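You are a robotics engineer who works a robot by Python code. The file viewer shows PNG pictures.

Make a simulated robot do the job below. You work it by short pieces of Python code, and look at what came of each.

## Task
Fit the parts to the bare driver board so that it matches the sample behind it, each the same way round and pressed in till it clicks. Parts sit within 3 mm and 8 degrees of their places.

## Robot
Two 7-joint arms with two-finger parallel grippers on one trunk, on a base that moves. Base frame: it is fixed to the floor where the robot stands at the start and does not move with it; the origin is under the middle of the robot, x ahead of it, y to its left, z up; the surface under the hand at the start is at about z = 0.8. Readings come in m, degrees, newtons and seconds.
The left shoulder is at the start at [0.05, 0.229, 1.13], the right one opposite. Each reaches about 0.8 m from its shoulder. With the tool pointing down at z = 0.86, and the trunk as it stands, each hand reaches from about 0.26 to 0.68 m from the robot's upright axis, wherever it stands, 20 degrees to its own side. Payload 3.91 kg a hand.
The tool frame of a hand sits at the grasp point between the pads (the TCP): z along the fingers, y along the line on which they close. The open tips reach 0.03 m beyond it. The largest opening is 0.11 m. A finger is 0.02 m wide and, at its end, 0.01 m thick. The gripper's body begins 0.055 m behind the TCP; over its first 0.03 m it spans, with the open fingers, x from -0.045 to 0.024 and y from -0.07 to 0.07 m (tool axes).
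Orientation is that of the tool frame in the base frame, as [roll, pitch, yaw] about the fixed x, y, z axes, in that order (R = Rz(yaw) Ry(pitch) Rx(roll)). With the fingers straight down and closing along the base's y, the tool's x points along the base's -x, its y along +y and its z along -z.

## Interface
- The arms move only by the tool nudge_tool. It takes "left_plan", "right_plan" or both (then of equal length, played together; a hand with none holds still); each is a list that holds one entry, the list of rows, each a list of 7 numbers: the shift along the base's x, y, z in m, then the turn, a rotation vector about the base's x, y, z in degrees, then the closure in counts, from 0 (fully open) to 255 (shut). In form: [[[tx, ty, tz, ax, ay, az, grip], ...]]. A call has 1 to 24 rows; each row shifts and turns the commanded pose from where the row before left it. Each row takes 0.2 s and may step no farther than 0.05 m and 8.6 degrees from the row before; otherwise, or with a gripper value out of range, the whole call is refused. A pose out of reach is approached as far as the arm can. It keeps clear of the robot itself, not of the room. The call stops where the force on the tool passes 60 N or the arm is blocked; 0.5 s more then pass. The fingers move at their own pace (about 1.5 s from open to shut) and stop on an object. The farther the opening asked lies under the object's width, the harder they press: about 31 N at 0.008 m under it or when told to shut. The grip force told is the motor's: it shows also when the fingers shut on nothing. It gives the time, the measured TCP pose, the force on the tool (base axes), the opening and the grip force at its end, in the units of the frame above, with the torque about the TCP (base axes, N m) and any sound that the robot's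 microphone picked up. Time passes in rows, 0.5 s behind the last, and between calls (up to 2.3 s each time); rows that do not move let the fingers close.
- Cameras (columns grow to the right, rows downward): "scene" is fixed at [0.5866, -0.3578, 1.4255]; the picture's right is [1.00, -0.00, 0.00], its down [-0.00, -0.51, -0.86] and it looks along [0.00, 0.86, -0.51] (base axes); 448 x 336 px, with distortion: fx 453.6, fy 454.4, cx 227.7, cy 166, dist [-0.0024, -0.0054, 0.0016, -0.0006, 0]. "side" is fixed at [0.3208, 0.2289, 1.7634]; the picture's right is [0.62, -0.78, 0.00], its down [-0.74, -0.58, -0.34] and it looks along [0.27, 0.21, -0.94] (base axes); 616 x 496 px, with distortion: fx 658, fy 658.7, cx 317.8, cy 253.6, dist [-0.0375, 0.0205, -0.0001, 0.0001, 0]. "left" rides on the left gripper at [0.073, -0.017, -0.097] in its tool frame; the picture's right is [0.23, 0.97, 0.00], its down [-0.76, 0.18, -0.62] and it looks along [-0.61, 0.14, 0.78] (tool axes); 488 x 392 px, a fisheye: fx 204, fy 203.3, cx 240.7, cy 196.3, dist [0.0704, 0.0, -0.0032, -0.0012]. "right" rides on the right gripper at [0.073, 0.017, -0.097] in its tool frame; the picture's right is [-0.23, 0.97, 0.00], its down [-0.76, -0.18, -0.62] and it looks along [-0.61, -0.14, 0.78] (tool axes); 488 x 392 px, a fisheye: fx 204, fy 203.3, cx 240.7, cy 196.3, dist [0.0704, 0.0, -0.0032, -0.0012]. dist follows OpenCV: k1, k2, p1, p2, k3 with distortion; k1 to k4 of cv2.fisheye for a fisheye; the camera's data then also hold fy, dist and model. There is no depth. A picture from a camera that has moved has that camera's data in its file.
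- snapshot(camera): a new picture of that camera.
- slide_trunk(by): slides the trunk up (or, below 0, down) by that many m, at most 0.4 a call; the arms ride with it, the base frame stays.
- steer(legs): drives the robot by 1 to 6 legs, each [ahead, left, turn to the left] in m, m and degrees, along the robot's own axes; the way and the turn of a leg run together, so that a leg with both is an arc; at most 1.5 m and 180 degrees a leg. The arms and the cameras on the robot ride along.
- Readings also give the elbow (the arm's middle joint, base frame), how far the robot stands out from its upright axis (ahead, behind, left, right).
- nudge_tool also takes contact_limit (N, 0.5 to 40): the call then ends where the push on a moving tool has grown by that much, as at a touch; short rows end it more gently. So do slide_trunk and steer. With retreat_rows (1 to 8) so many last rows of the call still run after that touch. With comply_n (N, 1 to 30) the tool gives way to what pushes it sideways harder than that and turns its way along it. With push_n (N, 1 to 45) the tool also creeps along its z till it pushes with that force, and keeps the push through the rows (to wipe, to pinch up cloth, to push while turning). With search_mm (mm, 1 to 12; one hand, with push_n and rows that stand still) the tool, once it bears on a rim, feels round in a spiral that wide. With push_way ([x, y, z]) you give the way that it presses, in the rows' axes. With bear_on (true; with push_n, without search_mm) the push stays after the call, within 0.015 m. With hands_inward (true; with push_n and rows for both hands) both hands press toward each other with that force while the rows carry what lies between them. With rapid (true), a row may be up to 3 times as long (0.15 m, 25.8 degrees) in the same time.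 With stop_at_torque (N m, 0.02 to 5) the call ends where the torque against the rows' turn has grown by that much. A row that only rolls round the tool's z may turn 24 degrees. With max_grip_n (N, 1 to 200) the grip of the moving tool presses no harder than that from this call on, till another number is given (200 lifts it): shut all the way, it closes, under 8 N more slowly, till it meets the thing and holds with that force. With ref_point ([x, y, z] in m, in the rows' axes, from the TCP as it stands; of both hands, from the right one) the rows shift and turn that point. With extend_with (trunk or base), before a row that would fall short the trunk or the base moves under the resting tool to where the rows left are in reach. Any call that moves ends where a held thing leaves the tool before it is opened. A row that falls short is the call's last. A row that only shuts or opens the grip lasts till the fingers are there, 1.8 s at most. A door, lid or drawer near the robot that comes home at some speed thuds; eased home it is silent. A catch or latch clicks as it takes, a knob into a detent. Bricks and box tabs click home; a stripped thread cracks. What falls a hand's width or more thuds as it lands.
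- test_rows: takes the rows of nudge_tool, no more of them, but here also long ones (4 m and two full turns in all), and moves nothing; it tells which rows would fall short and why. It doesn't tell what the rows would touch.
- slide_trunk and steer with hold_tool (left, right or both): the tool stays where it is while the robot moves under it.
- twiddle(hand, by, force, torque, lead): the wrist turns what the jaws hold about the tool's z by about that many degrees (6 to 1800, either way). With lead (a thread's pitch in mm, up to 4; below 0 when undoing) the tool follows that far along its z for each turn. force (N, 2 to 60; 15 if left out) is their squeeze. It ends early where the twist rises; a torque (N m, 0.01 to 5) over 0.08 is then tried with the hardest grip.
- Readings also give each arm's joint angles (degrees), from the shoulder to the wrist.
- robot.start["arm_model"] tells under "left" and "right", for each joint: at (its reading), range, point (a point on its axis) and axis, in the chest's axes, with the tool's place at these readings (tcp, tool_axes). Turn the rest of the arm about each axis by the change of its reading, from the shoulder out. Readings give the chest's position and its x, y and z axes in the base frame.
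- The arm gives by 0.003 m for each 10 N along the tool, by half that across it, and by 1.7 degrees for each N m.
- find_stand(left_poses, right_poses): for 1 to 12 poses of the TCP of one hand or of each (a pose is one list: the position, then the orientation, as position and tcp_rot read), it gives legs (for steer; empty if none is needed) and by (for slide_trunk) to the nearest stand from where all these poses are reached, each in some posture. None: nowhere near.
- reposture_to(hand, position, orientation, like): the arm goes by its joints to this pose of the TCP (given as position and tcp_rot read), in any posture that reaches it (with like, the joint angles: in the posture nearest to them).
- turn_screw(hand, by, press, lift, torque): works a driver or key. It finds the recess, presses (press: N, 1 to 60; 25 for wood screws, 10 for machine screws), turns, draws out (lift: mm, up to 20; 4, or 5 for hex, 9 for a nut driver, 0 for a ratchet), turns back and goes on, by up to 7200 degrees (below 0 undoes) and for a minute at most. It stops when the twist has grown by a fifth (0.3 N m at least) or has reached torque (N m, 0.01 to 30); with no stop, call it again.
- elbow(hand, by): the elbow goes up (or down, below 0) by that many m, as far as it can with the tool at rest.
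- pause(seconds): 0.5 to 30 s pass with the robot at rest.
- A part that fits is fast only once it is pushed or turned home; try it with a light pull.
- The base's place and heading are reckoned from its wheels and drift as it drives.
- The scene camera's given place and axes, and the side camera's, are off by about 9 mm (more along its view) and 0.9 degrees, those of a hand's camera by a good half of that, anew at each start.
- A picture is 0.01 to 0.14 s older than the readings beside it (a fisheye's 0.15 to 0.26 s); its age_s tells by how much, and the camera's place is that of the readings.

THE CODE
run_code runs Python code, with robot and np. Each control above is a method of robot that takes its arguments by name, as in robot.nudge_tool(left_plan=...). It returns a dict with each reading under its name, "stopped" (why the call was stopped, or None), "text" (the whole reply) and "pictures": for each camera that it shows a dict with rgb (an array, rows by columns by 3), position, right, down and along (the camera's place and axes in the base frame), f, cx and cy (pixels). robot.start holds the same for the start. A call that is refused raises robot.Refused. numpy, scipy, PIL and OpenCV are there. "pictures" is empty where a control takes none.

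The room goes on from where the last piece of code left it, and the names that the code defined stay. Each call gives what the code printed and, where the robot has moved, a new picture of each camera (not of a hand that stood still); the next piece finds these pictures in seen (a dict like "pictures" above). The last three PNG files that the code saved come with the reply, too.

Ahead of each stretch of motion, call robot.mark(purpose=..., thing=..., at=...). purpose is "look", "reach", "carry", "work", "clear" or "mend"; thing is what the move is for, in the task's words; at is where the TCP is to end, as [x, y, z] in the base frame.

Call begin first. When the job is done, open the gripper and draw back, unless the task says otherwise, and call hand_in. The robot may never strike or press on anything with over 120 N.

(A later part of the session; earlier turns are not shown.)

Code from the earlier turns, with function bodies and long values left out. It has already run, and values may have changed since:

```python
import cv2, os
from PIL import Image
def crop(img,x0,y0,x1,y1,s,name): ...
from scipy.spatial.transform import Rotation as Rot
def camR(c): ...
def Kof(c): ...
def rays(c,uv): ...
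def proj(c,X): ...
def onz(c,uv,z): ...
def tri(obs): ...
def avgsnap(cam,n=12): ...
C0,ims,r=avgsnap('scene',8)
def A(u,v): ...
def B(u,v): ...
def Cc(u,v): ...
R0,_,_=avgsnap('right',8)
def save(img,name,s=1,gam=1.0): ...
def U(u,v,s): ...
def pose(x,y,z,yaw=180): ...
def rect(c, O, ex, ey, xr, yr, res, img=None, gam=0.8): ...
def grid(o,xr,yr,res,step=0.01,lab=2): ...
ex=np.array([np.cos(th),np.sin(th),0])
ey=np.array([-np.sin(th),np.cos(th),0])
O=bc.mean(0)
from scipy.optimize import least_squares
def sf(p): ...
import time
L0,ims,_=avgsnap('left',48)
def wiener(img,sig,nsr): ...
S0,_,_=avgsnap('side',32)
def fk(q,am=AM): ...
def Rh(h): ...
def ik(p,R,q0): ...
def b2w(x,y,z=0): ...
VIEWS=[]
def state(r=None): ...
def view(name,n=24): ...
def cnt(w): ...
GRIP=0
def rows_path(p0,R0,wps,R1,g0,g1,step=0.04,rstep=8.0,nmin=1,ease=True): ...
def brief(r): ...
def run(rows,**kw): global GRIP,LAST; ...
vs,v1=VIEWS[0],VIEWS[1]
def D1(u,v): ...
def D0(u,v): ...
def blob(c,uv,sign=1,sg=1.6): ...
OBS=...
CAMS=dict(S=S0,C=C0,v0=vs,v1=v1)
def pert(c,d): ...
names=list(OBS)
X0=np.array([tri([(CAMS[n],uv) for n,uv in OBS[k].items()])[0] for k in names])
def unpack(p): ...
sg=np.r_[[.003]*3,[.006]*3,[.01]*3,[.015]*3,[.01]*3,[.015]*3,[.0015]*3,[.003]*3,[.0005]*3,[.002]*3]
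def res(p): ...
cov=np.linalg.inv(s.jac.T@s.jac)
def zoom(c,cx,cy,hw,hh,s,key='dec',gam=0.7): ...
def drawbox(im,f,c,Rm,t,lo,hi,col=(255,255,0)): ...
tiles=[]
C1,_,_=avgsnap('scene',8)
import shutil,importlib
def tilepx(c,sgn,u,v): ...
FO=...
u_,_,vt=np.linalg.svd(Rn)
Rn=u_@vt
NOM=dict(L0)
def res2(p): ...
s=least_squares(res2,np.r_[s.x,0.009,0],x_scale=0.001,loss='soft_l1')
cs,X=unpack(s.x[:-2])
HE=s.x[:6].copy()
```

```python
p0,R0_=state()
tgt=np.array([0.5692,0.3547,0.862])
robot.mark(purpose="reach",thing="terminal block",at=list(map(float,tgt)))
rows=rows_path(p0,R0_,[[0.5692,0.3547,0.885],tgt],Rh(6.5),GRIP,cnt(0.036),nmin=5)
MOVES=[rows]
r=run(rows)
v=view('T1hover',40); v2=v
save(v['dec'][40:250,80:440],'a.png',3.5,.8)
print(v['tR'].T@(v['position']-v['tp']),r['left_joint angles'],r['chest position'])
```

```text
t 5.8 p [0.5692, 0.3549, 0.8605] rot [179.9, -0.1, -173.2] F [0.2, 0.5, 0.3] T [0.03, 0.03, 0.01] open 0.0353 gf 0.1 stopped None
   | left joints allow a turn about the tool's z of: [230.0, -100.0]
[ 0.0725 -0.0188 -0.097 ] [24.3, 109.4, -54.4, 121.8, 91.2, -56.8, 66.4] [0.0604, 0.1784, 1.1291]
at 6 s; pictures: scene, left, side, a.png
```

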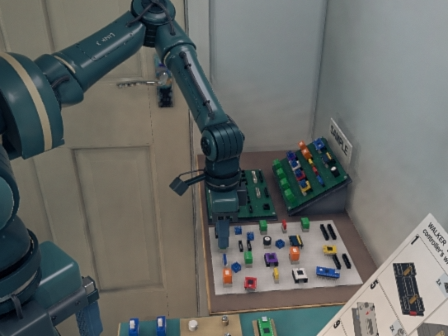

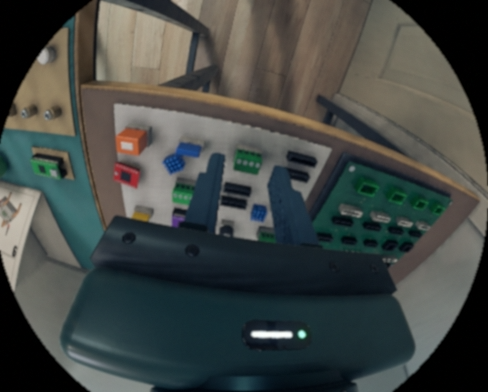

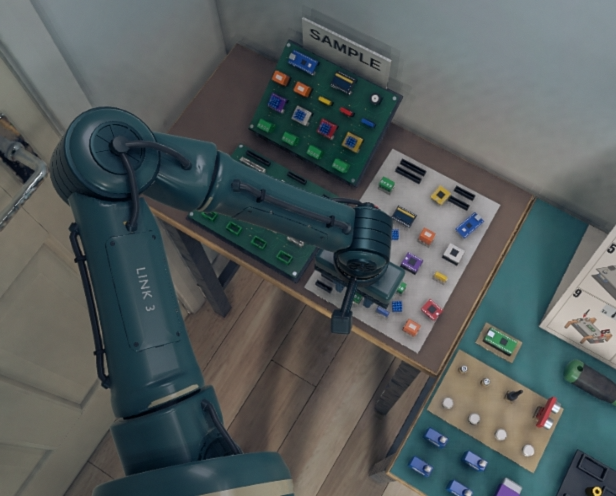

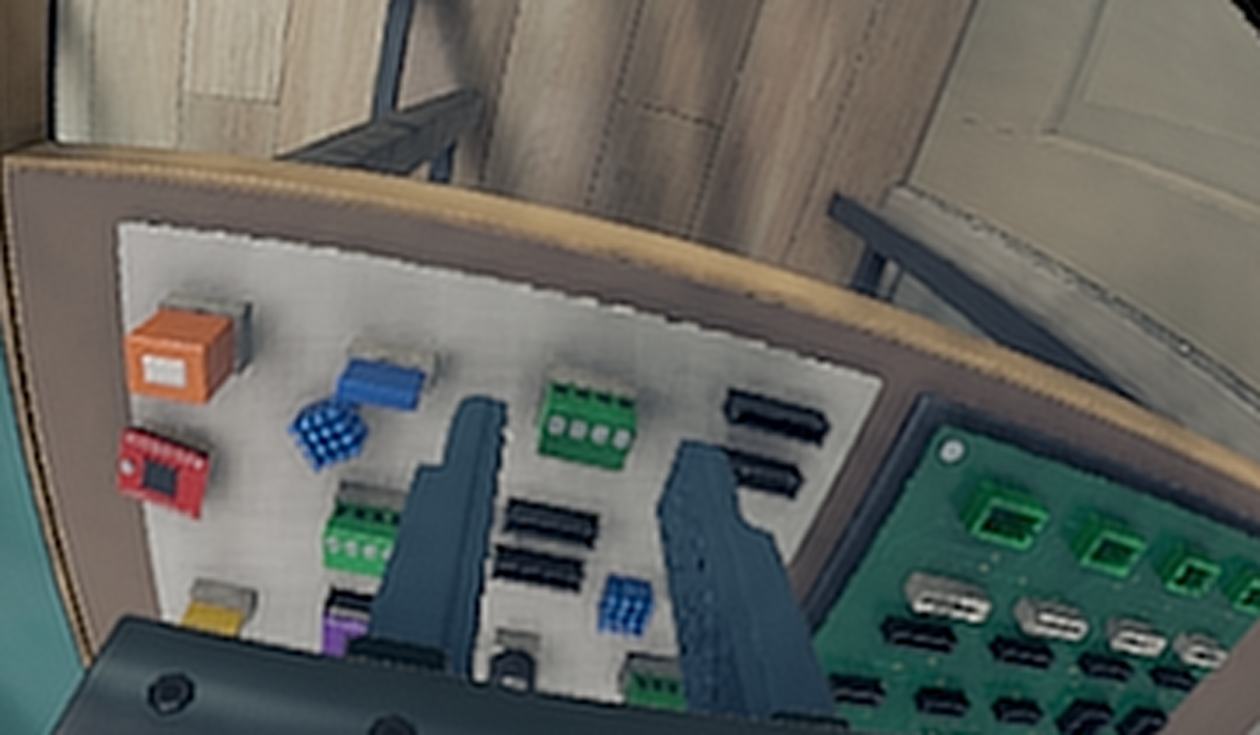

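```python
a,_=zoom(v2,175,165,70,45,9); Image.fromarray(a).save('a.png')
a,_=zoom(v2,270,175,55,45,11); Image.fromarray(a).save('b.png')
a,_=zoom(v2,385,210,65,50,9); Image.fromarray(a).save('c.png')
```

```text
at 6 s; pictures: a.png, b.png, c.png
```

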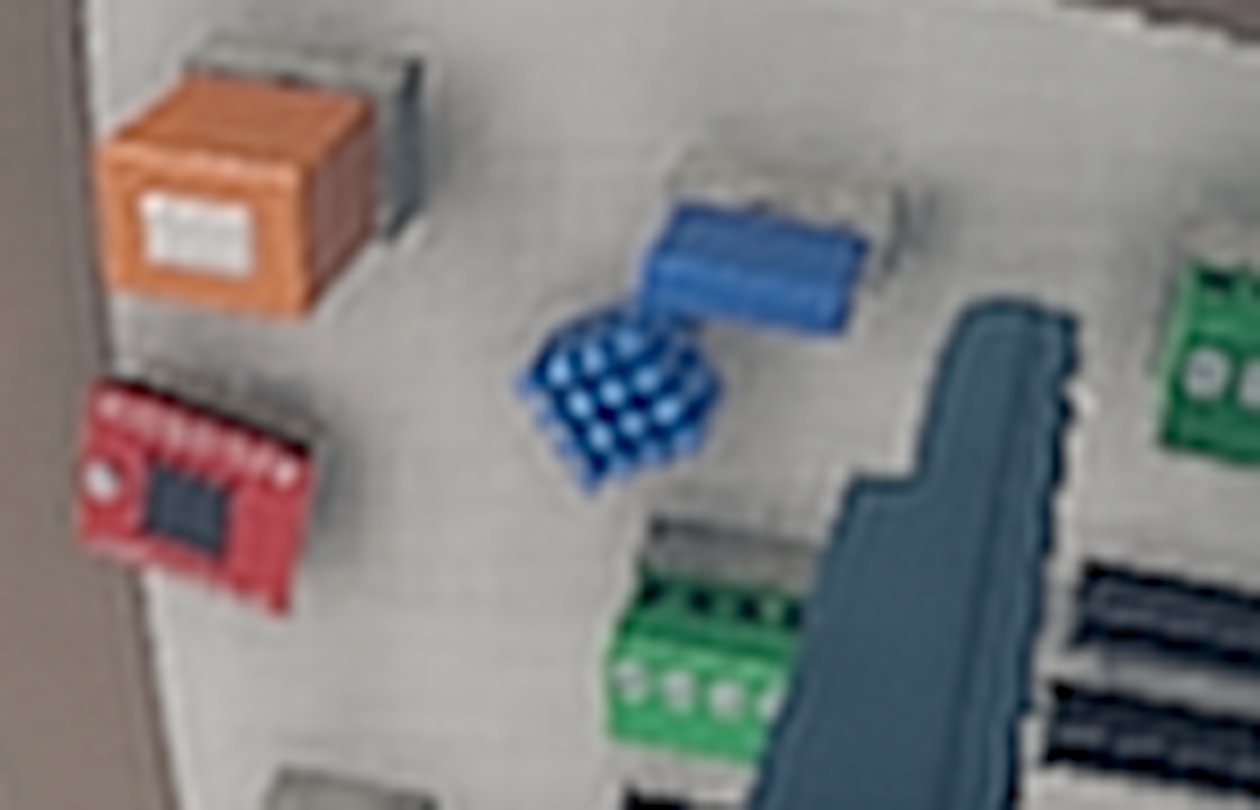

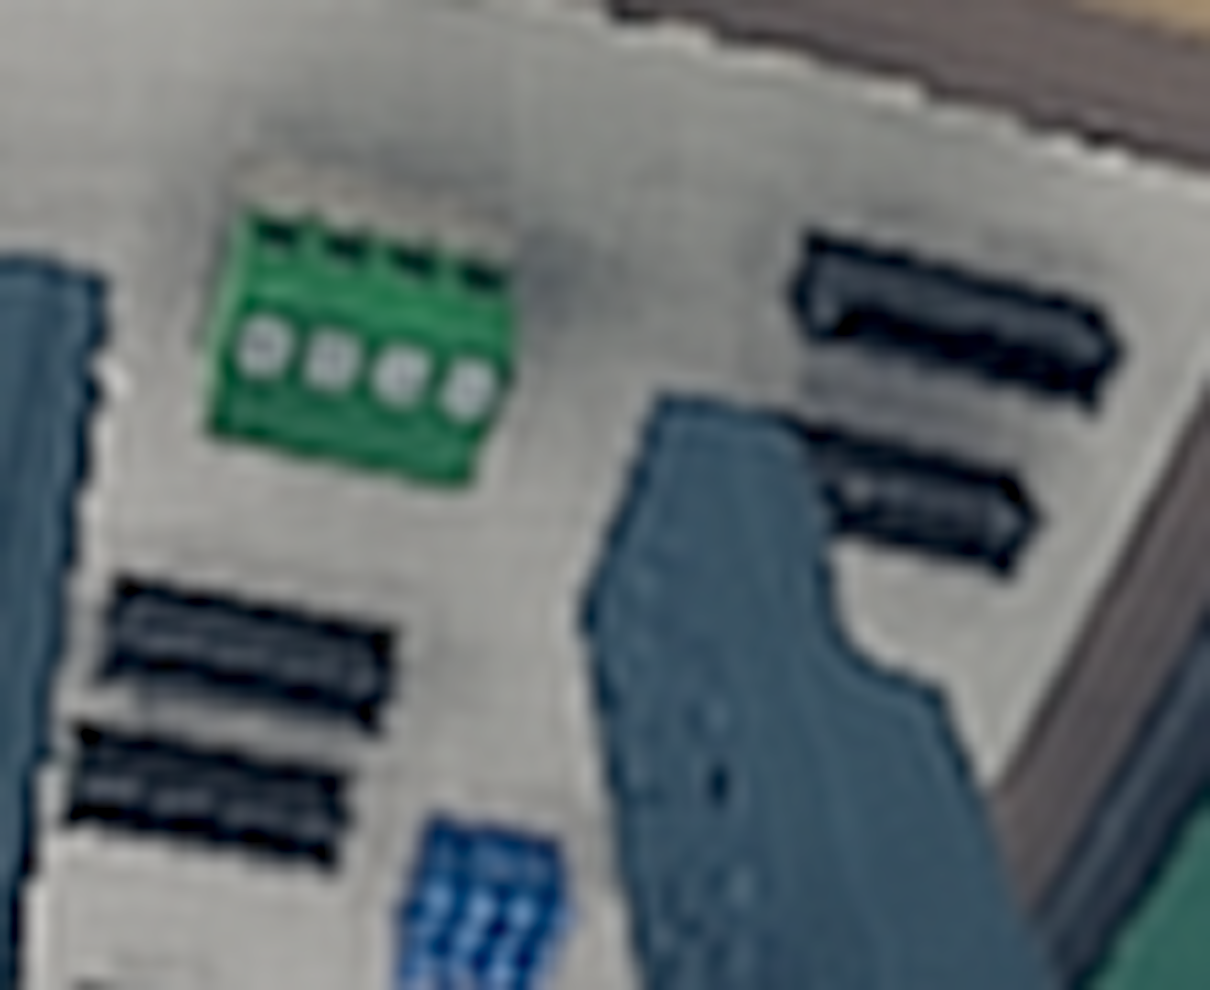

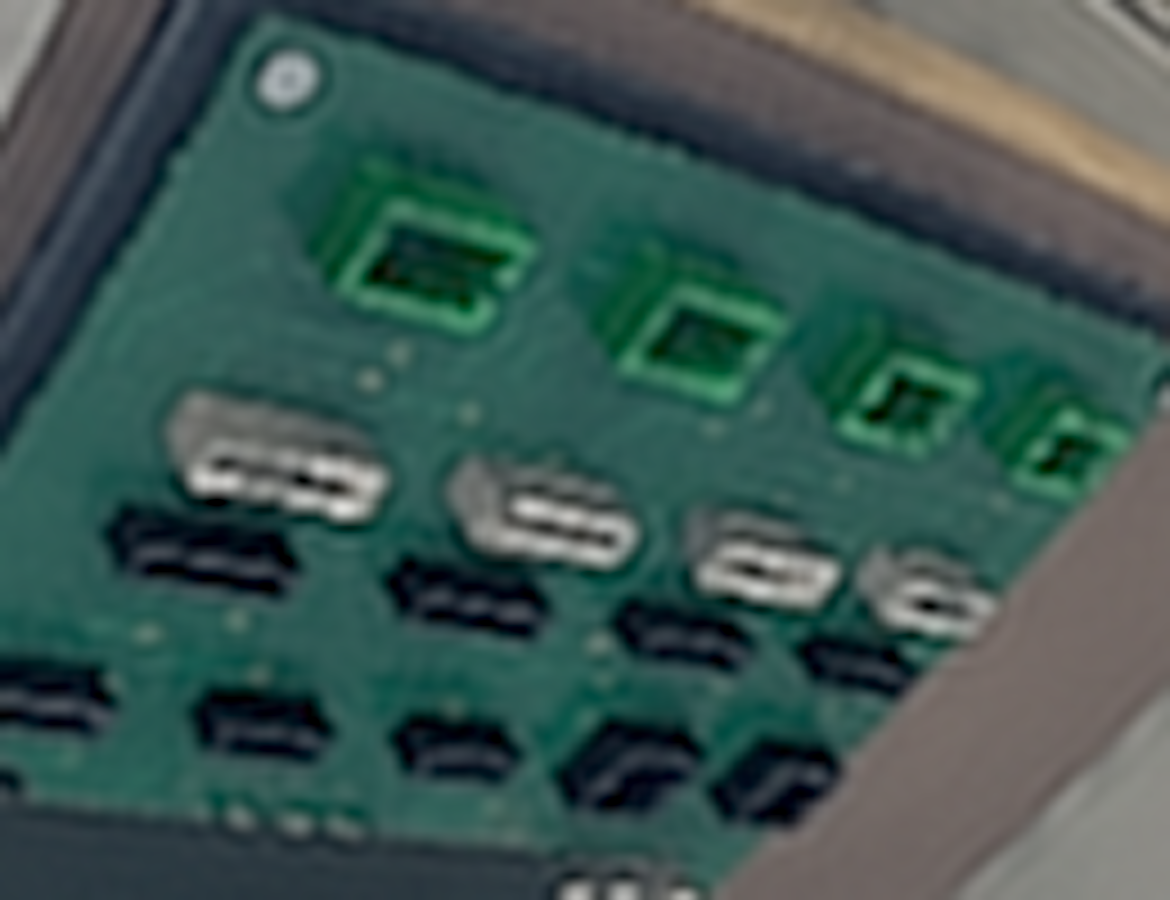

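```python
src=r'''
SS=3
TO=np.array([0.6037,0.55225,0.7974]); TTH=6.41; TR=Rot.from_euler('z',TTH,degrees=True).as_matrix()
def w2t(p): return (np.array(p)-TO)@TR*1000
def t2w(p): return TO+TR@np.array(p,float)/1000
def camT(c):
    o=dict(c); o['position']=w2t(c['position']); o['right'],o['down'],o['along']=camR(c)@TR; return o
_DIR={}
def dirs(c):
    k=round(c['f'],1)
    if k not in _DIR:
        H,W=c['avg'].shape[:2]; o=dict(c); o['right'],o['down'],o['along']=np.eye(3)
        u,v=np.meshgrid((np.arange(W*SS)+.5)/SS-.5,(np.arange(H*SS)+.5)/SS-.5)
        _DIR[k]=np.nan_to_num(rays(o,np.c_[u.ravel(),v.ravel()])).reshape(H*SS,W*SS,3).astype(np.float32)
    return _DIR[k]
def Rz(a): a=np.radians(a); return np.array([[np.cos(a),-np.sin(a),0],[np.sin(a),np.cos(a),0],[0,0,1]])
CORN=np.array([[x,y,z] for x in(-1,1) for y in(-1,1) for z in(-1,1)],float)
def bx(n,x,y,z0,z1,sx,sy,top=None,cyl=False,flat=False): return dict(n=n,c=np.array([x,y,(z0+z1)/2]),h=np.abs([sx/2,sy/2,(z1-z0)/2]),R=np.eye(3),top=top or n,cyl=cyl,flat=flat)
def ring(n,x,y,z0,z1,sx,sy,w):
    return [bx(n+'a',x-(sx-w)/2,y,z0,z1,w,sy,n),bx(n+'b',x+(sx-w)/2,y,z0,z1,w,sy,n),bx(n+'a',x,y-(sy-w)/2,z0,z1,sx-.02,w,n),bx(n+'b',x,y+(sy-w)/2,z0,z1,sx-.02,w,n),bx(n+'f',x,y,z0,z0+.05,sx-w,sy-w,flat=True)]
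def place(pr,R,t,name):
    return [dict(p,c=R@p['c']+t,R=R@p['R'],o=name) for p in pr]
def bbox(c,pr):
    V=np.concatenate([p['c']+(CORN*p['h'])@p['R'].T for p in pr]); uv=proj(c,V).reshape(-1,8,2)
    return np.c_[uv.min(1),uv.max(1)]
def cast(c,pr,win,labels):
    x0,y0,x1,y1=win; D=dirs(c)[y0*SS:y1*SS,x0*SS:x1*SS]; H,W=D.shape[:2]
    dep=np.full((H,W),1e9,np.float32); lab=np.zeros((H,W),np.int16); Rc=camR(c); bb=bbox(c,pr)
    for p,b in zip(pr,bb):
        big=max(b[2]-b[0],b[3]-b[1])>45; m=.6+(12 if big else 0)
        a0=max(0,int((b[0]-m-x0+.5)*SS)); a1=min(W,int((b[2]+m-x0+.5)*SS)+1); b0=max(0,int((b[1]-m-y0+.5)*SS)); b1=min(H,int((b[3]+m-y0+.5)*SS)+1)
        if a1<=a0 or b1<=b0: continue
        d=D[b0:b1,a0:a1]@(Rc@p['R']).astype(np.float32); o=((c['position']-p['c'])@p['R']).astype(np.float32); h=p['h'].astype(np.float32)
        with np.errstate(all='ignore'):
            inv=1/d; mid=-o*inv; hw=h*np.abs(inv); tn=mid-hw; tf=mid+hw
            if p['cyl']:
                A_=d[...,0]**2+d[...,1]**2; tm=-(o[0]*d[...,0]+o[1]*d[...,1])/A_
                q=(h[0]**2-((o[0]+tm*d[...,0])**2+(o[1]+tm*d[...,1])**2))/A_; sq=np.sqrt(q)
                t0=np.maximum(tm-sq,tn[...,2]); t1=np.minimum(tm+sq,tf[...,2]); f=np.where(t0==tn[...,2],2,0)
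            else:
                t0=np.maximum(np.maximum(tn[...,0],tn[...,1]),tn[...,2]); t1=np.minimum(np.minimum(tf[...,0],tf[...,1]),tf[...,2]); f=np.where(t0==tn[...,2],2,np.where(t0==tn[...,1],1,0))
            hit=(t0<t1)&(t0>0)&(t0<dep[b0:b1,a0:a1])
        if not hit.any(): continue
        ks=[(p['o'],p['top'],2)]*3 if p['flat'] else [(p['o'],p['n'],0),(p['o'],p['n'],1),(p['o'],p['top'],2)]
        ids=np.array([labels.setdefault(k,len(labels)) for k in ks],np.int16)
        dep[b0:b1,a0:a1][hit]=t0[hit]; lab[b0:b1,a0:a1][hit]=ids[f[hit]]
    return lab
def basis(c,pr,win,name):
    labels={('table','t',2):0}; lab=cast(c,pr,win,labels); n=len(labels); H,W=lab.shape[0]//SS,lab.shape[1]//SS
    pix=(np.arange(H*SS)//SS)[:,None]*W+(np.arange(W*SS)//SS)[None]
    cov=np.bincount((pix*n+lab).ravel(),minlength=H*W*n).reshape(H,W,n).astype(np.float32)/SS**2
    keys=list(labels); isg=np.array([k[0] in('table','mat','pcb') and k[2]==2 for k in keys]); own=np.array([k[0] not in('table','mat','pcb') for k in keys])
    g=cov[...,isg].sum(2); oc=cov[...,own].sum(2); s=c['sh']
    h1=cv2.GaussianBlur(oc,(0,0),s); yy,xx=np.mgrid[-1:1:H*1j,-1:1:W*1j]
    exb=np.stack([g*h1,g*np.gradient(h1,axis=0)*s*2,g*np.gradient(h1,axis=1)*s*2,g*xx*.3,g*yy*.3],-1).astype(np.float32)
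    Bm=np.concatenate([cov,exb],-1)
    Bm=np.concatenate([cv2.GaussianBlur(np.ascontiguousarray(Bm[...,i:i+4]),(0,0),c['blur'],borderType=cv2.BORDER_REPLICATE).reshape(H,W,-1) for i in range(0,Bm.shape[2],4)],-1)
    return Bm,keys
def blockres(c,pr,win,wm,name,full=False):
    Bm,keys=basis(c,pr,win,name); x0,y0,x1,y1=win; I=c['avg'][y0:y1,x0:x1]; m=wm>0
    A_=Bm[m].astype(np.float64)*wm[m][:,None]; y=I[m]*wm[m][:,None]; n=len(keys)
    G=A_.T@A_; rhs=A_.T@y; mu=(A_[:,:n].T@I[m])/(A_[:,:n].sum(0)[:,None]+1e-6)
    lam=np.r_[np.full(n,.25),np.full(5,.3)]; rhs[:n]+=.25*mu
    col=np.linalg.solve(G+np.diag(lam),rhs); r=(y-A_@col)
    if full: return r,Bm@col,I
    return r.ravel()
class Get:
    def __init__(s,P): s.P=P; s.used=set()
    def __call__(s,k): s.used.add(k); return s.P[k]
def sh_term(g):
    z0,z1,sx,sy=g('t.z0'),g('t.z1'),g('t.sx'),g('t.sy')
    pr=[bx('b',0,0,z0,z1,sx,sy),bx('plug',0,0,g('t.pz'),z0,g('t.px'),g('t.py'))]
    for i in(-1.5,-.5,.5,1.5): pr+=[bx('s',g('t.scx'),i*g('t.p'),z1,z1+.4,g('t.sd'),g('t.sd'),cyl=True,flat=True),bx('e',-sx/2,i*g('t.p'),g('t.ez')-1.6,g('t.ez')+1.6,.2,3.2,flat=True)]
    return pr
def sh_rel(g):
    z1=g('r.z1'); return [bx('b',0,0,g('r.z0'),z1,g('r.sx'),g('r.sy')),bx('l',0,0,z1,z1+.2,g('r.lx'),g('r.ly'),flat=True),bx('plug',0,0,g('r.pz'),g('r.z0'),g('r.px'),g('r.py'))]
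def sh_fuse(g): return [bx('b',0,0,g('f.z0'),g('f.z1'),g('f.sx'),g('f.sy')),bx('plug',0,0,g('f.pz'),g('f.z0'),g('f.px'),g('f.py'))]
def sh_buz(g):
    z1=g('z.z1'); return [bx('b',0,0,g('z.z0'),z1,g('z.d'),g('z.d'),cyl=True),bx('l',0,0,z1,z1+.2,g('z.ld'),g('z.ld'),cyl=True,flat=True),bx('h',0,0,z1,z1+.3,2,2,cyl=True,flat=True),bx('plug',0,0,g('z.pz'),g('z.z0'),g('z.px'),g('z.px'))]
def module(g,k):
    z1=g(k+'.z1'); z0=z1-1.6; sy=g(k+'.sy'); r=g(k+'.r'); hz=g('m.hz'); pr=[bx('b',0,0,z0,z1,g(k+'.sx'),sy)]
    for s,n in((-1,'1'),(1,'2')): pr+=[bx('hd'+n,s*r,0,hz,z0,2.5,g(k+'.hl')),bx('pin'+n,s*r,0,g('m.pz'),hz,.8,g(k+'.hl')-2,flat=True),bx('pad'+n,s*r,0,z1,z1+.4,1.4,g(k+'.hl')-1,flat=True)]
    return pr,z1
def sh_drv(g):
    pr,z=module(g,'d'); return pr+[bx('chip',0,g('d.cy'),z,z+g('d.ch'),g('d.cs'),g('d.cs')),bx('pot',0,g('d.py'),z,z+1.5,g('d.pd'),g('d.pd'),cyl=True,flat=True)]
def sh_nano(g):
    pr,z=module(g,'n'); return pr+[bx('chip',0,g('n.cy'),z,z+1,7,7,flat=True),bx('btn',0,g('n.by'),z,z+1.8,5,4,flat=True),bx('usb',0,g('n.uy'),z,z+g('n.uh'),8,9.5)]
def sh_oled(g):
    pr,z=module(g,'o'); return pr+[bx('gl',0,0,z,z+g('o.gh'),g('o.gx'),g('o.gy'),flat=True),bx('ye',g('o.yx'),0,z,z+g('o.gh')+.1,g('o.yw'),g('o.gy'),flat=True)]
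def sh_sink(g):
    s=g('k.s'); w=g('k.w'); p=(s-w)/3
    return [bx('b',0,0,0,g('k.zb'),s,s)]+[bx('p',i*p,j*p,g('k.zb'),g('k.z1'),w,w) for i in(-1.5,-.5,.5,1.5) for j in(-1.5,-.5,.5,1.5)]
SH=dict(t=sh_term,r=sh_rel,f=sh_fuse,z=sh_buz,d=sh_drv,n=sh_nano,o=sh_oled,k=sh_sink)
def sock(g,k):
    h=g('s.h')
    if k in 'dno': return ring('n',-g(k+'.r'),0,0,h,g('s.mw'),g(k+'.ky'),g('s.w'))+ring('f',g(k+'.r'),0,0,h,g('s.mw'),g(k+'.ky'),g('s.w'))
    return ring('r',0,0,0,h,g(k+'.kx'),g(k+'.ky'),g('s.w'))
def build(name,g,st):
    if name=='mat': return place([bx('m',(g('mat.x0')+g('mat.x1'))/2,(g('mat.y0')+g('mat.y1'))/2,-1,0,g('mat.x1')-g('mat.x0'),g('mat.y1')-g('mat.y0'),flat=True)],np.eye(3),0,name)
    if name=='pcb': return place([bx('m',0,0,g('b.z')-1.6,g('b.z'),g('b.sx'),g('b.sy')),bx('base',0,0,-1,g('b.z')-1.7,g('b.sx')+g('b.m'),g('b.sy')+g('b.m'))],np.eye(3),0,name)
    if name[0]=='W': sx=1 if name[1]=='F' else -1; sy=1 if name[2]=='L' else -1; return place([bx('s',sx*g('b.wx'),sy*g('b.wy'),g('b.z'),g('b.z')+g('b.wh'),g('b.wd'),g('b.wd'),cyl=True,flat=True)],np.eye(3),0,name)
    k=name[1]
    if name[0]=='S': return place(sock(g,k),np.eye(3),np.array([g('row%d'%ROW[k]),g(name+'.y'),g('b.z')]),name)
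    if name[0]=='H': return place(sock(g,k),np.eye(3),np.array([g(name+'.x'),g(name+'.y'),0]),name)
    w=st[name]
    if w=='hold': h='H'+name[1:]; return place(SH[k](g),np.eye(3),np.array([g(h+'.x'),g(h+'.y'),g(k+'.hz0')]),name)
    if w=='loose': return place(SH[k](g),Rz(g(name+'.a')),np.array([g(name+'.x'),g(name+'.y'),g(name+'.z')]),name)
    if w[0]=='S': return place(SH[k](g),Rz(g(name+'.da')),np.array([g('row%d'%ROW[w[1]])+g(name+'.dx'),g(w+'.y')+g(name+'.dy'),g('b.z')+g(name+'.dz')]),name)
ROW=dict(t=0,d=1,r=2,f=2,n=3,o=3,z=3)
'''
open('model.py','w').write(src); exec(src)
PM={'t.z0':6.5,'t.z1':20,'t.sx':13,'t.sy':21,'t.pz':1,'t.px':9,'t.py':18,'t.scx':-3,'t.p':5,'t.sd':3.5,'t.ez':10,'t.kx':13,'t.ky':22,
'r.z0':6.5,'r.z1':27,'r.sx':15.5,'r.sy':20,'r.lx':7,'r.ly':10,'r.pz':1,'r.px':12,'r.py':16,'r.kx':16,'r.ky':21,
'f.z0':6.5,'f.z1':19,'f.sx':5.5,'f.sy':19,'f.pz':1,'f.px':2,'f.py':15,'f.kx':7,'f.ky':20,
'z.z0':6.5,'z.z1':19,'z.d':16,'z.ld':10,'z.pz':1,'z.px':9,'z.kx':13,'z.ky':13,
'm.hz':7,'m.pz':1,'d.z1':11,'d.sx':23,'d.sy':26,'d.r':8.5,'d.hl':23,'d.ky':26,'d.cy':0,'d.ch':1.5,'d.cs':10,'d.py':10,'d.pd':4,
'n.z1':11,'n.sx':20,'n.sy':45,'n.r':7.6,'n.hl':42,'n.ky':45,'n.cy':0,'n.by':-11,'n.uy':20,'n.uh':3.5,
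'o.z1':11,'o.sx':26,'o.sy':33,'o.r':10,'o.hl':30,'o.ky':33,'o.gh':1.5,'o.gx':17,'o.gy':30,'o.yx':6.5,'o.yw':4,
'k.s':14,'k.w':2,'k.zb':3,'k.z1':10,'s.h':6.5,'s.w':2,'s.mw':6.5,
'mat.x0':-79,'mat.x1':202,'mat.y0':-316,'mat.y1':-118,'b.z':10.5,'b.sx':150,'b.sy':201,'b.m':6,'b.wx':70.8,'b.wy':96.2,'b.wh':1,'b.wd':5,
'row0':-57,'row1':-17,'row2':20.5,'row3':58}
for k in 'trfzdno': PM[k+'.hz0']=0
for n,y in dict(St0=71,St1=24,St2=-23,St3=-70,Sd0=71,Sd1=24,Sd2=-23,Sd3=-70,Sr0=79,Sr1=38.5,Sf0=-2,Sf1=-40.5,Sf2=-79,Sn0=58.5,So0=-15,Sz0=-73).items(): PM[n+'.y']=y
ST={}
S0c=camT(cs['S']); 
def fromb(x,y,z):  # old ortho coordinates (plane z=.808) -> table frame at height z
    uv=proj(S0,O+[0,0,.005]+ex*x/1000+ey*y/1000); return onz(S0c,uv,z)[0]
for n,(x,y,z) in dict(t0=(-53,-193,20),t1=(-6,-242,20),t2=(41.5,-144,20),t3=(135.5,-144,20),r0=(-51.5,-291,27),r1=(90.5,-241.5,27),f0=(40.5,-291,19),f1=(87,-144,19),f2=(-52.5,-242,19),z0=(40.5,-192.5,19),d0=(38,-242,12),d1=(85.5,-290.5,12),o0=(97.5,-195,12)).items():
    p=fromb(x,y,z); PM['H'+n+'.x'],PM['H'+n+'.y']=p[:2]; ST['P'+n]='hold'
for n,(x,y) in dict(d2=(-58,-146),d3=(-11.5,-194.5),n1=(173,-166),o1=(173.5,-258.5)).items():
    p=fromb(x,y,3); PM['H'+n+'.x'],PM['H'+n+'.y']=p[:2]
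for n,(x,y,z,a,z0) in dict(d2=(-13,-303.5,11,170,-1),d3=(161,-227,11,83,-1),n0=(137.5,-290,11,-107,-1),k0=(-19,-144,6,0,0),k1=(4.5,-166,6,0,0),k2=(-36,-256.5,6,35,0),k3=(63,-196,6,25,0)).items():
    p=fromb(x,y,z); PM['P'+n+'.x'],PM['P'+n+'.y'],PM['P'+n+'.a'],PM['P'+n+'.z']=p[0],p[1],a,z0; ST['P'+n]='loose'
FIX=['mat','pcb','WNL','WNR','WFL','WFR']+sorted({k.split('.')[0] for k in PM if k[0] in 'SH'})
print({k:round(v,1) for k,v in PM.items() if k[0] in 'HP'})
def allprims(P,st):
    return {n:build(n,Get(P),st) for n in FIX+[k for k in st if st[k] not in('hand','gone')]}
S0c.update(blur=.6,sh=2); v2c=camT(pert(v2,HE)); v2c.update(blur=1.15,sh=4)
def showmodel(c,win,s,pr=None):
    pr=pr or sum(allprims(PM,ST).values(),[]); wm=np.ones((win[3]-win[1],win[2]-win[0]),np.float32)*c.get('mask',np.ones(c['avg'].shape[:2]))[win[1]:win[3],win[0]:win[2]]
    r,M,I=blockres(c,pr,win,wm,'',True)
    return np.vstack([I,M])
t=time.time(); save(showmodel(S0c,(180,130,510,360),3),'a.png',3,.8); save(showmodel(v2c,(100,100,460,250),3),'b.png',3.5,.8); print(time.time()-t)
```

```text
{'Ht0.x': np.float64(-54.3), 'Ht0.y': np.float64(-192.6), 'Ht1.x': np.float64(-7.8), 'Ht1.y': np.float64(-241.2), 'Ht2.x': np.float64(39.5), 'Ht2.y': np.float64(-144.0), 'Ht3.x': np.float64(132.5), 'Ht3.y': np.float64(-144.1), 'Hr0.x': np.float64(-54.9), 'Hr0.y': np.float64(-289.8), 'Hr1.x': np.float64(84.7), 'Hr1.y': np.float64(-241.1), 'Hf0.x': np.float64(38.5), 'Hf0.y': np.float64(-289.7), 'Hf1.x': np.float64(84.9), 'Hf1.y': np.float64(-143.9), 'Hf2.x': np.float64(-53.6), 'Hf2.y': np.float64(-241.1), 'Hz0.x': np.float64(38.7), 'Hz0.y': np.float64(-192.0), 'Hd0.x': np.float64(38.8), 'Hd0.y': np.float64(-240.7), 'Hd1.x': np.float64(86.1), 'Hd1.y': np.float64(-289.2), 'Ho0.x': np.float64(98.3), 'Ho0.y':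 np.float64(-193.8), 'Hd2.x': np.float64(-54.5), 'Hd2.y': np.float64(-143.2), 'Hd3.x': np.float64(-7.7), 'Hd3.y': np.float64(-192.3), 'Hn1.x': np.float64(178.4), 'Hn1.y': np.float64(-163.6), 'Ho1.x': np.float64(178.6), 'Ho1.y': np.float64(-256.9), 'Pd2.x': np.float64(-12.0), 'Pd2.y': np.float64(-302.2), 'Pd2.a': 170, 'Pd2.z': -1, 'Pd3.x': np.float64(162.1), 'Pd3.y': np.float64(-225.7), 'Pd3.a': 83, 'Pd3.z': -1, 'Pn0.x': np.float64(138.4), 'Pn0.y': np.float64(-288.7), 'Pn0.a': -107, 'Pn0.z': -1, 'Pk0.x': np.float64(-16.1), 'Pk0.y': np.float64(-141.7), 'Pk0.a': 0, 'Pk0.z': 0, 'Pk1.x': np.float64(7.5), 'Pk1.y': np.float64(-163.9), 'Pk1.a': 0, 'Pk1.z': 0, 'Pk2.x': np.float64(-33.4), 'Pk2.y': np.float64(-255.0), 'Pk2.a': 35, 'Pk2.z': 0, 'Pk3.x': np.float64(66.2), 'Pk3.y': np.float64(-194.1), 'Pk3.a': 25, 'Pk3.z': 0}
14.356876611709595
at 6 s; pictures: a.png, b.png
```

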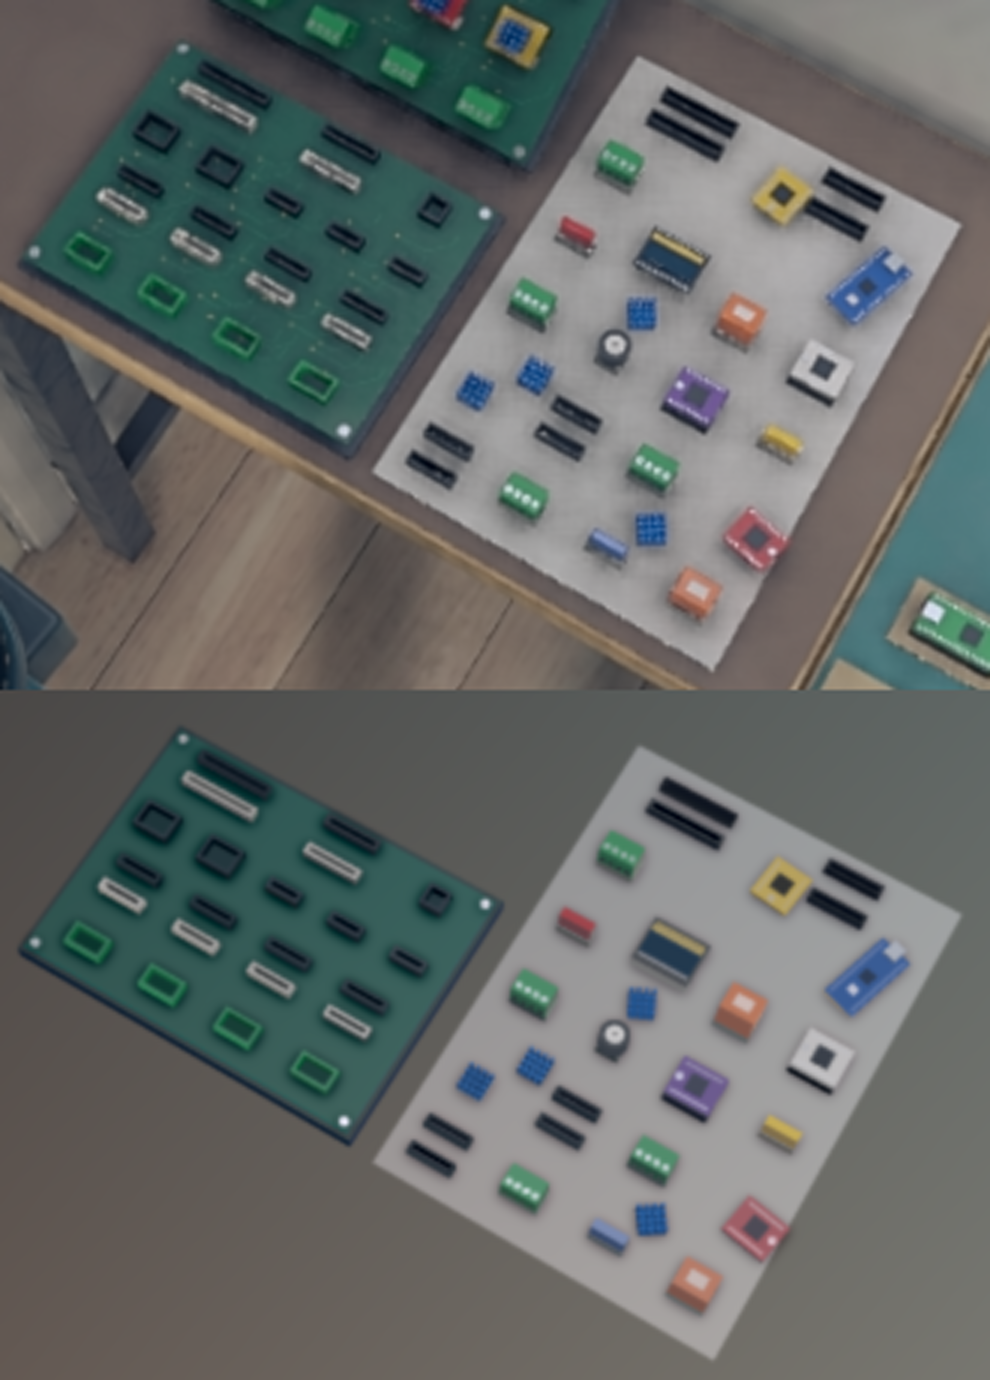

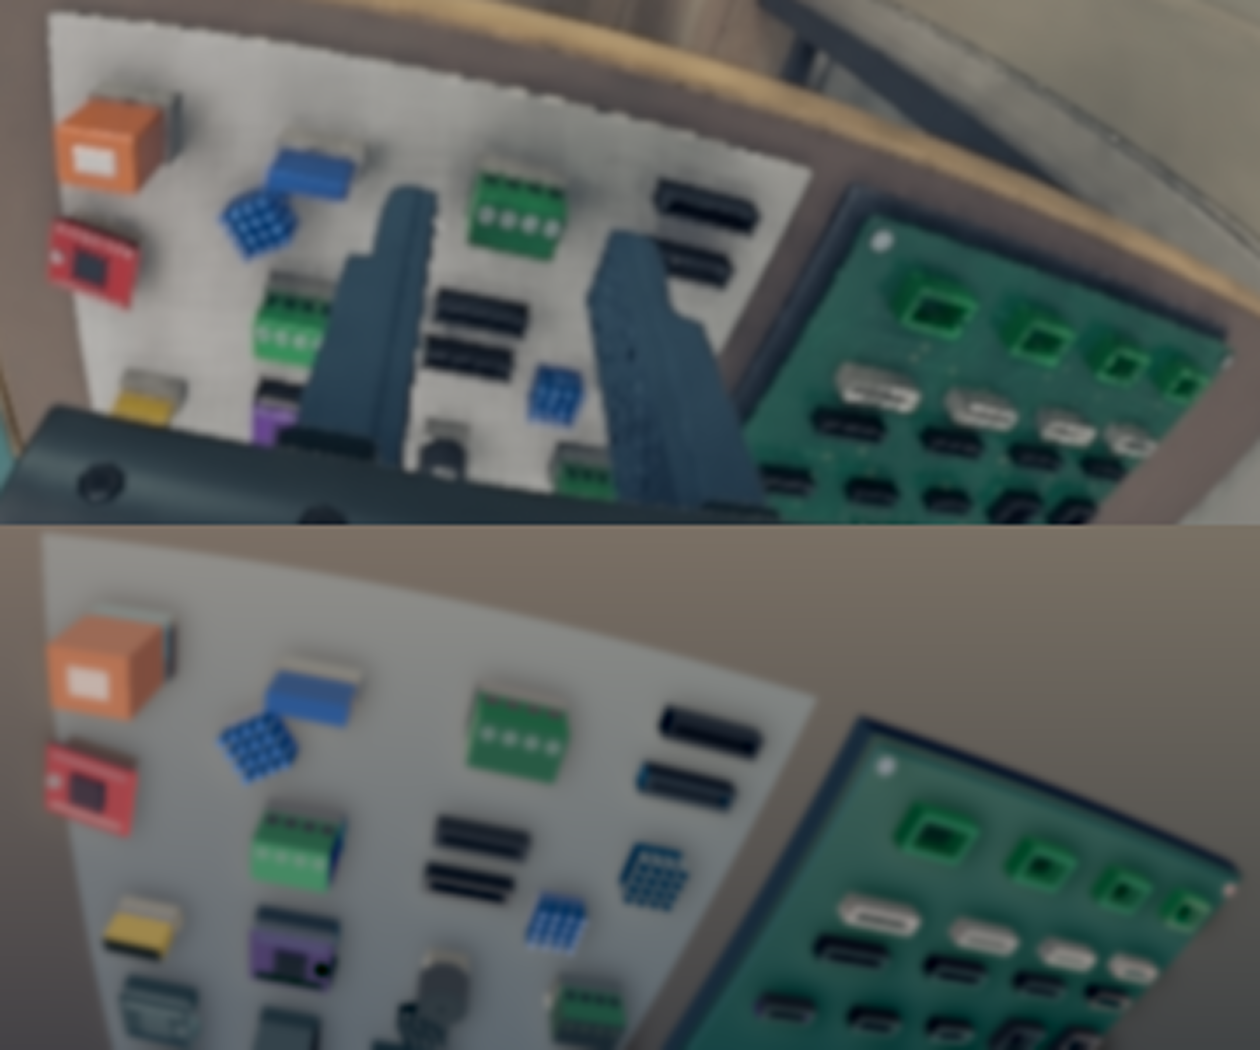

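```python
src=r'''
BODY=np.array([(60,300),(85,262),(111,211),(180,219),(250,231),(320,240),(385,246),(401,290),(425,330),(425,392),(60,392)],np.int32)
def gripmask(w):
    m=np.ones((392,488),np.uint8); cv2.fillPoly(m,[BODY],0); c=pert(NOM,HE)
    for s in(-1,1):
        for lo,hi in(((-.0095,w/2,0.0),(.0095,w/2+.010,.03)),((-.012,w/2,-.05),(.012,w/2+.021,.006)),((-.014,w/2-.002,-.06),(.014,w/2+.026,-.045))):
            V=np.array([[x,s*y,z] for x in(lo[0],hi[0]) for y in(lo[1],hi[1]) for z in np.linspace(lo[2],hi[2],4)])
            cv2.fillConvexPoly(m,cv2.convexHull(np.round(proj(c,V)).astype(np.int32)),0)
    yy,xx=np.mgrid[:392,:488]; m[np.hypot(xx-240.7,yy-196.3)>225]=0
    return cv2.erode(m,np.ones((5,5),np.uint8)).astype(np.float32)
def scenemask(c):
    H,W=c['avg'].shape[:2]; u,v=np.meshgrid(np.arange(W),np.arange(H)); d=rays(c,np.c_[u.ravel(),v.ravel()])
    with np.errstate(all='ignore'): p=c['position']-d*(c['position'][2]/d[:,2])[:,None]
    ok=(d[:,2]<0)&(p[:,0]>-80)&(p[:,0]<235)&(p[:,1]>-345)&(p[:,1]<200)&~((p[:,0]>100)&(p[:,1]>-108))
    return ok.reshape(H,W).astype(np.float32)
def prep(v,init=None):
    c=init or camT(pert(v,HE)); c=dict(v,**{k:c[k] for k in('position','right','down','along')}); c.update(blur=BLUR,sh=3.5,st=dict(ST),raw=v)
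    c['gm']=gripmask(v['open']); c['mask']=c['gm']*scenemask(c); return c
def groups(st):
    G={}
    for n in FIX:
        if n in('mat','pcb'): continue
        G[n]=[n]
    for n,w in st.items():
        if w=='hold': G['H'+n[1:]].append(n)
        elif w=='loose': G[n]=[n]
        elif w[0]=='S': G[w].append(n)
    return G
def mkblocks(c,P,only=None,minvis=.6,mar=4):
    st=c['st']; AP=allprims(P,st); BB={n:bbox(c,p) for n,p in AP.items()}; BB={n:np.r_[b[:,:2].min(0),b[:,2:].max(0)] for n,b in BB.items()}
    H,W=c['avg'].shape[:2]; out=[]
    for gname,mem in groups(st).items():
        if only is not None and gname not in only: continue
        b=np.array([BB[n] for n in mem]); b=np.r_[b[:,:2].min(0),b[:,2:].max(0)]
        win=[int(b[0])-mar-1,int(b[1])-mar-1,int(b[2])+mar+3,int(b[3])+mar+3]
        if win[0]<0 or win[1]<0 or win[2]>W or win[3]>H: continue
        pr=sum([AP[n] for n in mem],[]); hull=np.zeros((win[3]-win[1],win[2]-win[0]),np.uint8)
        uv=proj(c,np.concatenate([p['c']+(CORN*p['h'])@p['R'].T for p in pr]))-win[:2]
        cv2.fillConvexPoly(hull,cv2.convexHull(np.round(uv).astype(np.int32)),1)
        M=c['mask'][win[1]:win[3],win[0]:win[2]]
        if (M*hull).sum()<minvis*hull.sum(): continue
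        wm=cv2.dilate(hull,cv2.getStructuringElement(cv2.MORPH_ELLIPSE,(2*mar+1,2*mar+1)))*M
        nb=[n for n in AP if n not in mem and (n in('mat','pcb') or (BB[n][0]<win[2] and BB[n][2]>win[0] and BB[n][1]<win[3] and BB[n][3]>win[1]))]
        nb=[n for n in nb if not(n=='mat' and gname[0] in'SW') and not(n=='pcb' and gname[0] in'HP' and pr[0]['c'][1]<-160)]
        out.append(dict(c=c,g=gname,mem=mem,win=win,wm=wm.astype(np.float32),nb=sum([AP[n] for n in nb],[]),ctr=np.mean([p['c'] for p in pr],0)))
    return out
def lin(c,fn,nb,win,wm,P,free,ctr,pose=True,step=.3):
    g=Get(P); pr=fn(g); Bm,keys=basis(c,pr+nb,win,''); x0,y0,x1,y1=win; I=c['avg'][y0:y1,x0:x1]; m=wm>0; n=len(keys)
    A_=Bm[m].astype(np.float64); y=I[m]; mu=(A_[:,:n].T@y)/(A_[:,:n].sum(0)[:,None]+1e-6); w=np.ones(len(y))
    for it in range(2):
        Aw=A_*w[:,None]; Gi=np.linalg.inv(Aw.T@Aw+np.diag(np.r_[np.full(n,.25),np.full(5,.3)])); rhs=Aw.T@(y*w[:,None]); rhs[:n]+=.25*mu
        col=Gi@rhs; r=y-A_@col
        if it==0: e=np.sqrt((r**2).mean(1)); w=1/np.sqrt(1+(e/8)**2)
    M=(Bm@col).astype(np.float32); H,W=wm.shape
    def po(dM): d=dM[m]*w[:,None]; return (d-Aw@(Gi@(Aw.T@d))).ravel()
    J={}; ks=[k for k in g.used if k in free]
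    if ks:
        isg=np.array([k[0] in('table','mat','pcb') and k[2]==2 for k in keys]); gc=Bm[...,:n][...,isg].sum(2)[...,None]
        exl=(Bm[...,n:]@col[n:]); exl=cv2.GaussianBlur(exl.astype(np.float32),(0,0),1.5)/(cv2.GaussianBlur(gc,(0,0),1.5)[...,None]+.05)
        def rend(pp):
            labels={k:i for i,k in enumerate(keys)}; lab=cast(c,pp+nb,win,labels); cc=np.r_[col[:n],np.tile(y.mean(0),(len(labels)-n,1))].astype(np.float32)
            cc=np.c_[cc,np.r_[isg,np.zeros(len(labels)-n)]].astype(np.float32)
            im=cv2.resize(cc[lab],(W,H),interpolation=cv2.INTER_AREA); im=im[...,:3]+im[...,3:]*exl
            return cv2.GaussianBlur(im,(0,0),c['blur'],borderType=cv2.BORDER_REPLICATE)
        for k in ks:
            h=step*(5 if k.endswith(('.a','.da','.rx','.ry','.rz')) else 1)*c.get('stepk',1)
            J[k]=po((rend(fn(Get({**P,k:P[k]+h})))-rend(fn(Get({**P,k:P[k]-h}))))/(2*h))
    if pose:
        gy,gx=np.gradient(M,axis=(0,1)); u,v=np.meshgrid(np.arange(x0,x1),np.arange(y0,y1)); uv=np.c_[u.ravel(),v.ravel()]; X=onz(c,uv,ctr[2]); u0=proj(c,X)
        for i in range(6):
            d=np.zeros(6); d[i]=.01 if i<3 else 1e-5; fl=((proj(pert(c,d),X)-u0)/.01).reshape(H,W,2)
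            J[(c['name'],i)]=po(-(gx*fl[...,:1]+gy*fl[...,1:]))
    rr=(r*w[:,None]).ravel()
    return rr,J,M,I
def setpose(c,d):
    o=pert(c,np.r_[d[:3],np.array(d[3:])/1000])
    for k in('position','right','down','along'): c[k]=o[k]
def fit(views,free,iters=3,posefree=True,only=None,sig=3.,verbose=True,minvis=.6,psig=(5,8)):
    P0={k:PM[k] for k in free}; acc={c['name']:np.zeros(6) for c in views}
    for it in range(iters):
        keys=list(free)+([(c['name'],i) for c in views for i in range(6)] if posefree else []); ix={k:i for i,k in enumerate(keys)}
        Hs=np.zeros((len(keys),)*2); b=np.zeros(len(keys)); rms={}
        for c in views:
            for B_ in mkblocks(c,PM,only,minvis):
                fn=lambda g:sum([build(n,g,c['st']) for n in B_['mem']],[])
                r,J,_,_=lin(c,fn,B_['nb'],B_['win'],B_['wm'],PM,free,B_['ctr'],posefree)
                s2=(r**2).mean(); rms.setdefault(c['name'],[]).append(s2); wt=1/((s2+4)*(3*(1+6*c['blur']**2)))
                if not J: continue
                ii=[ix[k] for k in J]; Jm=np.array(list(J.values())); Hs[np.ix_(ii,ii)]+=wt*Jm@Jm.T; b[ii]+=wt*Jm@r
        for k,i in ix.items():
            if isinstance(k,tuple): s=psig[k[1]//3]; d=acc[k[0]][k[1]]
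            else: s=sig*(3 if k.endswith(('.a','.da')) else 1); d=PM[k]-P0[k]
            Hs[i,i]+=1/s**2; b[i]-=d/s**2
        C=np.linalg.inv(Hs); d=C@b
        for k in free: PM[k]+=float(np.clip(d[ix[k]],*((-4,4) if k.endswith('a') else (-1.2,1.2))))
        if posefree:
            for c in views:
                j=ix[(c['name'],0)]; setpose(c,d[j:j+6]); acc[c['name']]+=d[j:j+6]; c['cov']=C[j:j+6,j:j+6]
        if verbose: print(it,{n:(len(v),round(float(np.sqrt(np.mean(v))),2)) for n,v in rms.items()},'step',round(float(np.abs(d).max()),2))
    return {k:(round(float(PM[k]),2),round(float(np.sqrt(C[ix[k],ix[k]])),2)) for k in free}
def gallery(c,names,s=6,fn='a.png'):
    T=[]
    for B_ in mkblocks(c,PM,names,.3):
        r,J,M,I=lin(c,lambda g:sum([build(n,g,c['st']) for n in B_['mem']],[]),B_['nb'],B_['win'],B_['wm'],PM,[],B_['ctr'],False)
        T.append(np.vstack([I,M,128+3*(I-M)*B_['wm'][...,None]]))
    h=max(t.shape[0] for t in T); save(np.hstack([np.pad(t,((0,h-t.shape[0]),(0,1),(0,0))) for t in T]),fn,s,.8)
'''
open('fit.py','w').write(src); exec(src); BLUR=1.15
PM={k:float(v) for k,v in PM.items()}
S0c.update(name='S',st=dict(ST),stepk=1.6); S0c['mask']=scenemask(S0c)
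C0c=camT(cs['C']); C0c.update(name='C',blur=.6,sh=1.5,st=dict(ST),stepk=2); C0c['mask']=scenemask(C0c)
V=[prep(vs,camT(cs['v0'])),prep(v1,camT(cs['v1'])),prep(v2)]
V[0]['sh']=2;V[0]['stepk']=1.7; V[1]['sh']=2.5; V[1]['stepk']=1.3
t=time.time(); fit([S0c,C0c]+V,[],4); print(time.time()-t)
save(V[2]['avg']*(.4+.6*V[2]['mask'][...,None]),'a.png',2,.7)
for c in (S0c,C0c,V[2]):
    for bl in ((.45,.6,.75) if c['f']>300 else (1.05,1.15,1.3,1.45)):
        c2=dict(c,blur=bl); print(c['name'],bl,end=' '); fit([c2],[],1)
```

```text
0 {'S': (44, 3.95), 'C': (44, 4.35), 'stand': (37, 3.42), 'mat1': (32, 3.49), 'T1hover': (20, 4.08)} step 4.61
1 {'S': (44, 3.92), 'C': (44, 4.26), 'stand': (37, 3.41), 'mat1': (32, 3.47), 'T1hover': (20, 3.72)} step 1.49
2 {'S': (44, 3.93), 'C': (44, 4.26), 'stand': (37, 3.4), 'mat1': (32, 3.47), 'T1hover': (20, 3.68)} step 1.01
3 {'S': (44, 3.92), 'C': (44, 4.27), 'stand': (37, 3.4), 'mat1': (32, 3.47), 'T1hover': (20, 3.67)} step 0.69
6.393452882766724
S 0.45 0 {'S': (44, 3.99)} step 0.54
S 0.6 0 {'S': (44, 3.92)} step 0.11
S 0.75 0 {'S': (44, 3.99)} step 0.35
C 0.45 0 {'C': (44, 4.26)} step 0.23
C 0.6 0 {'C': (44, 4.27)} step 0.17
C 0.75 0 {'C': (44, 4.37)} step 0.46
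T1hover 1.05 0 {'T1hover': (20, 3.66)} step 0.41
T1hover 1.15 0 {'T1hover': (20, 3.66)} step 0.48
T1hover 1.3 0 {'T1hover': (20, 3.7)} step 0.79
T1hover 1.45 0 {'T1hover': (20, 3.77)} step 1.19
at 6 s; pictures: a.png
```

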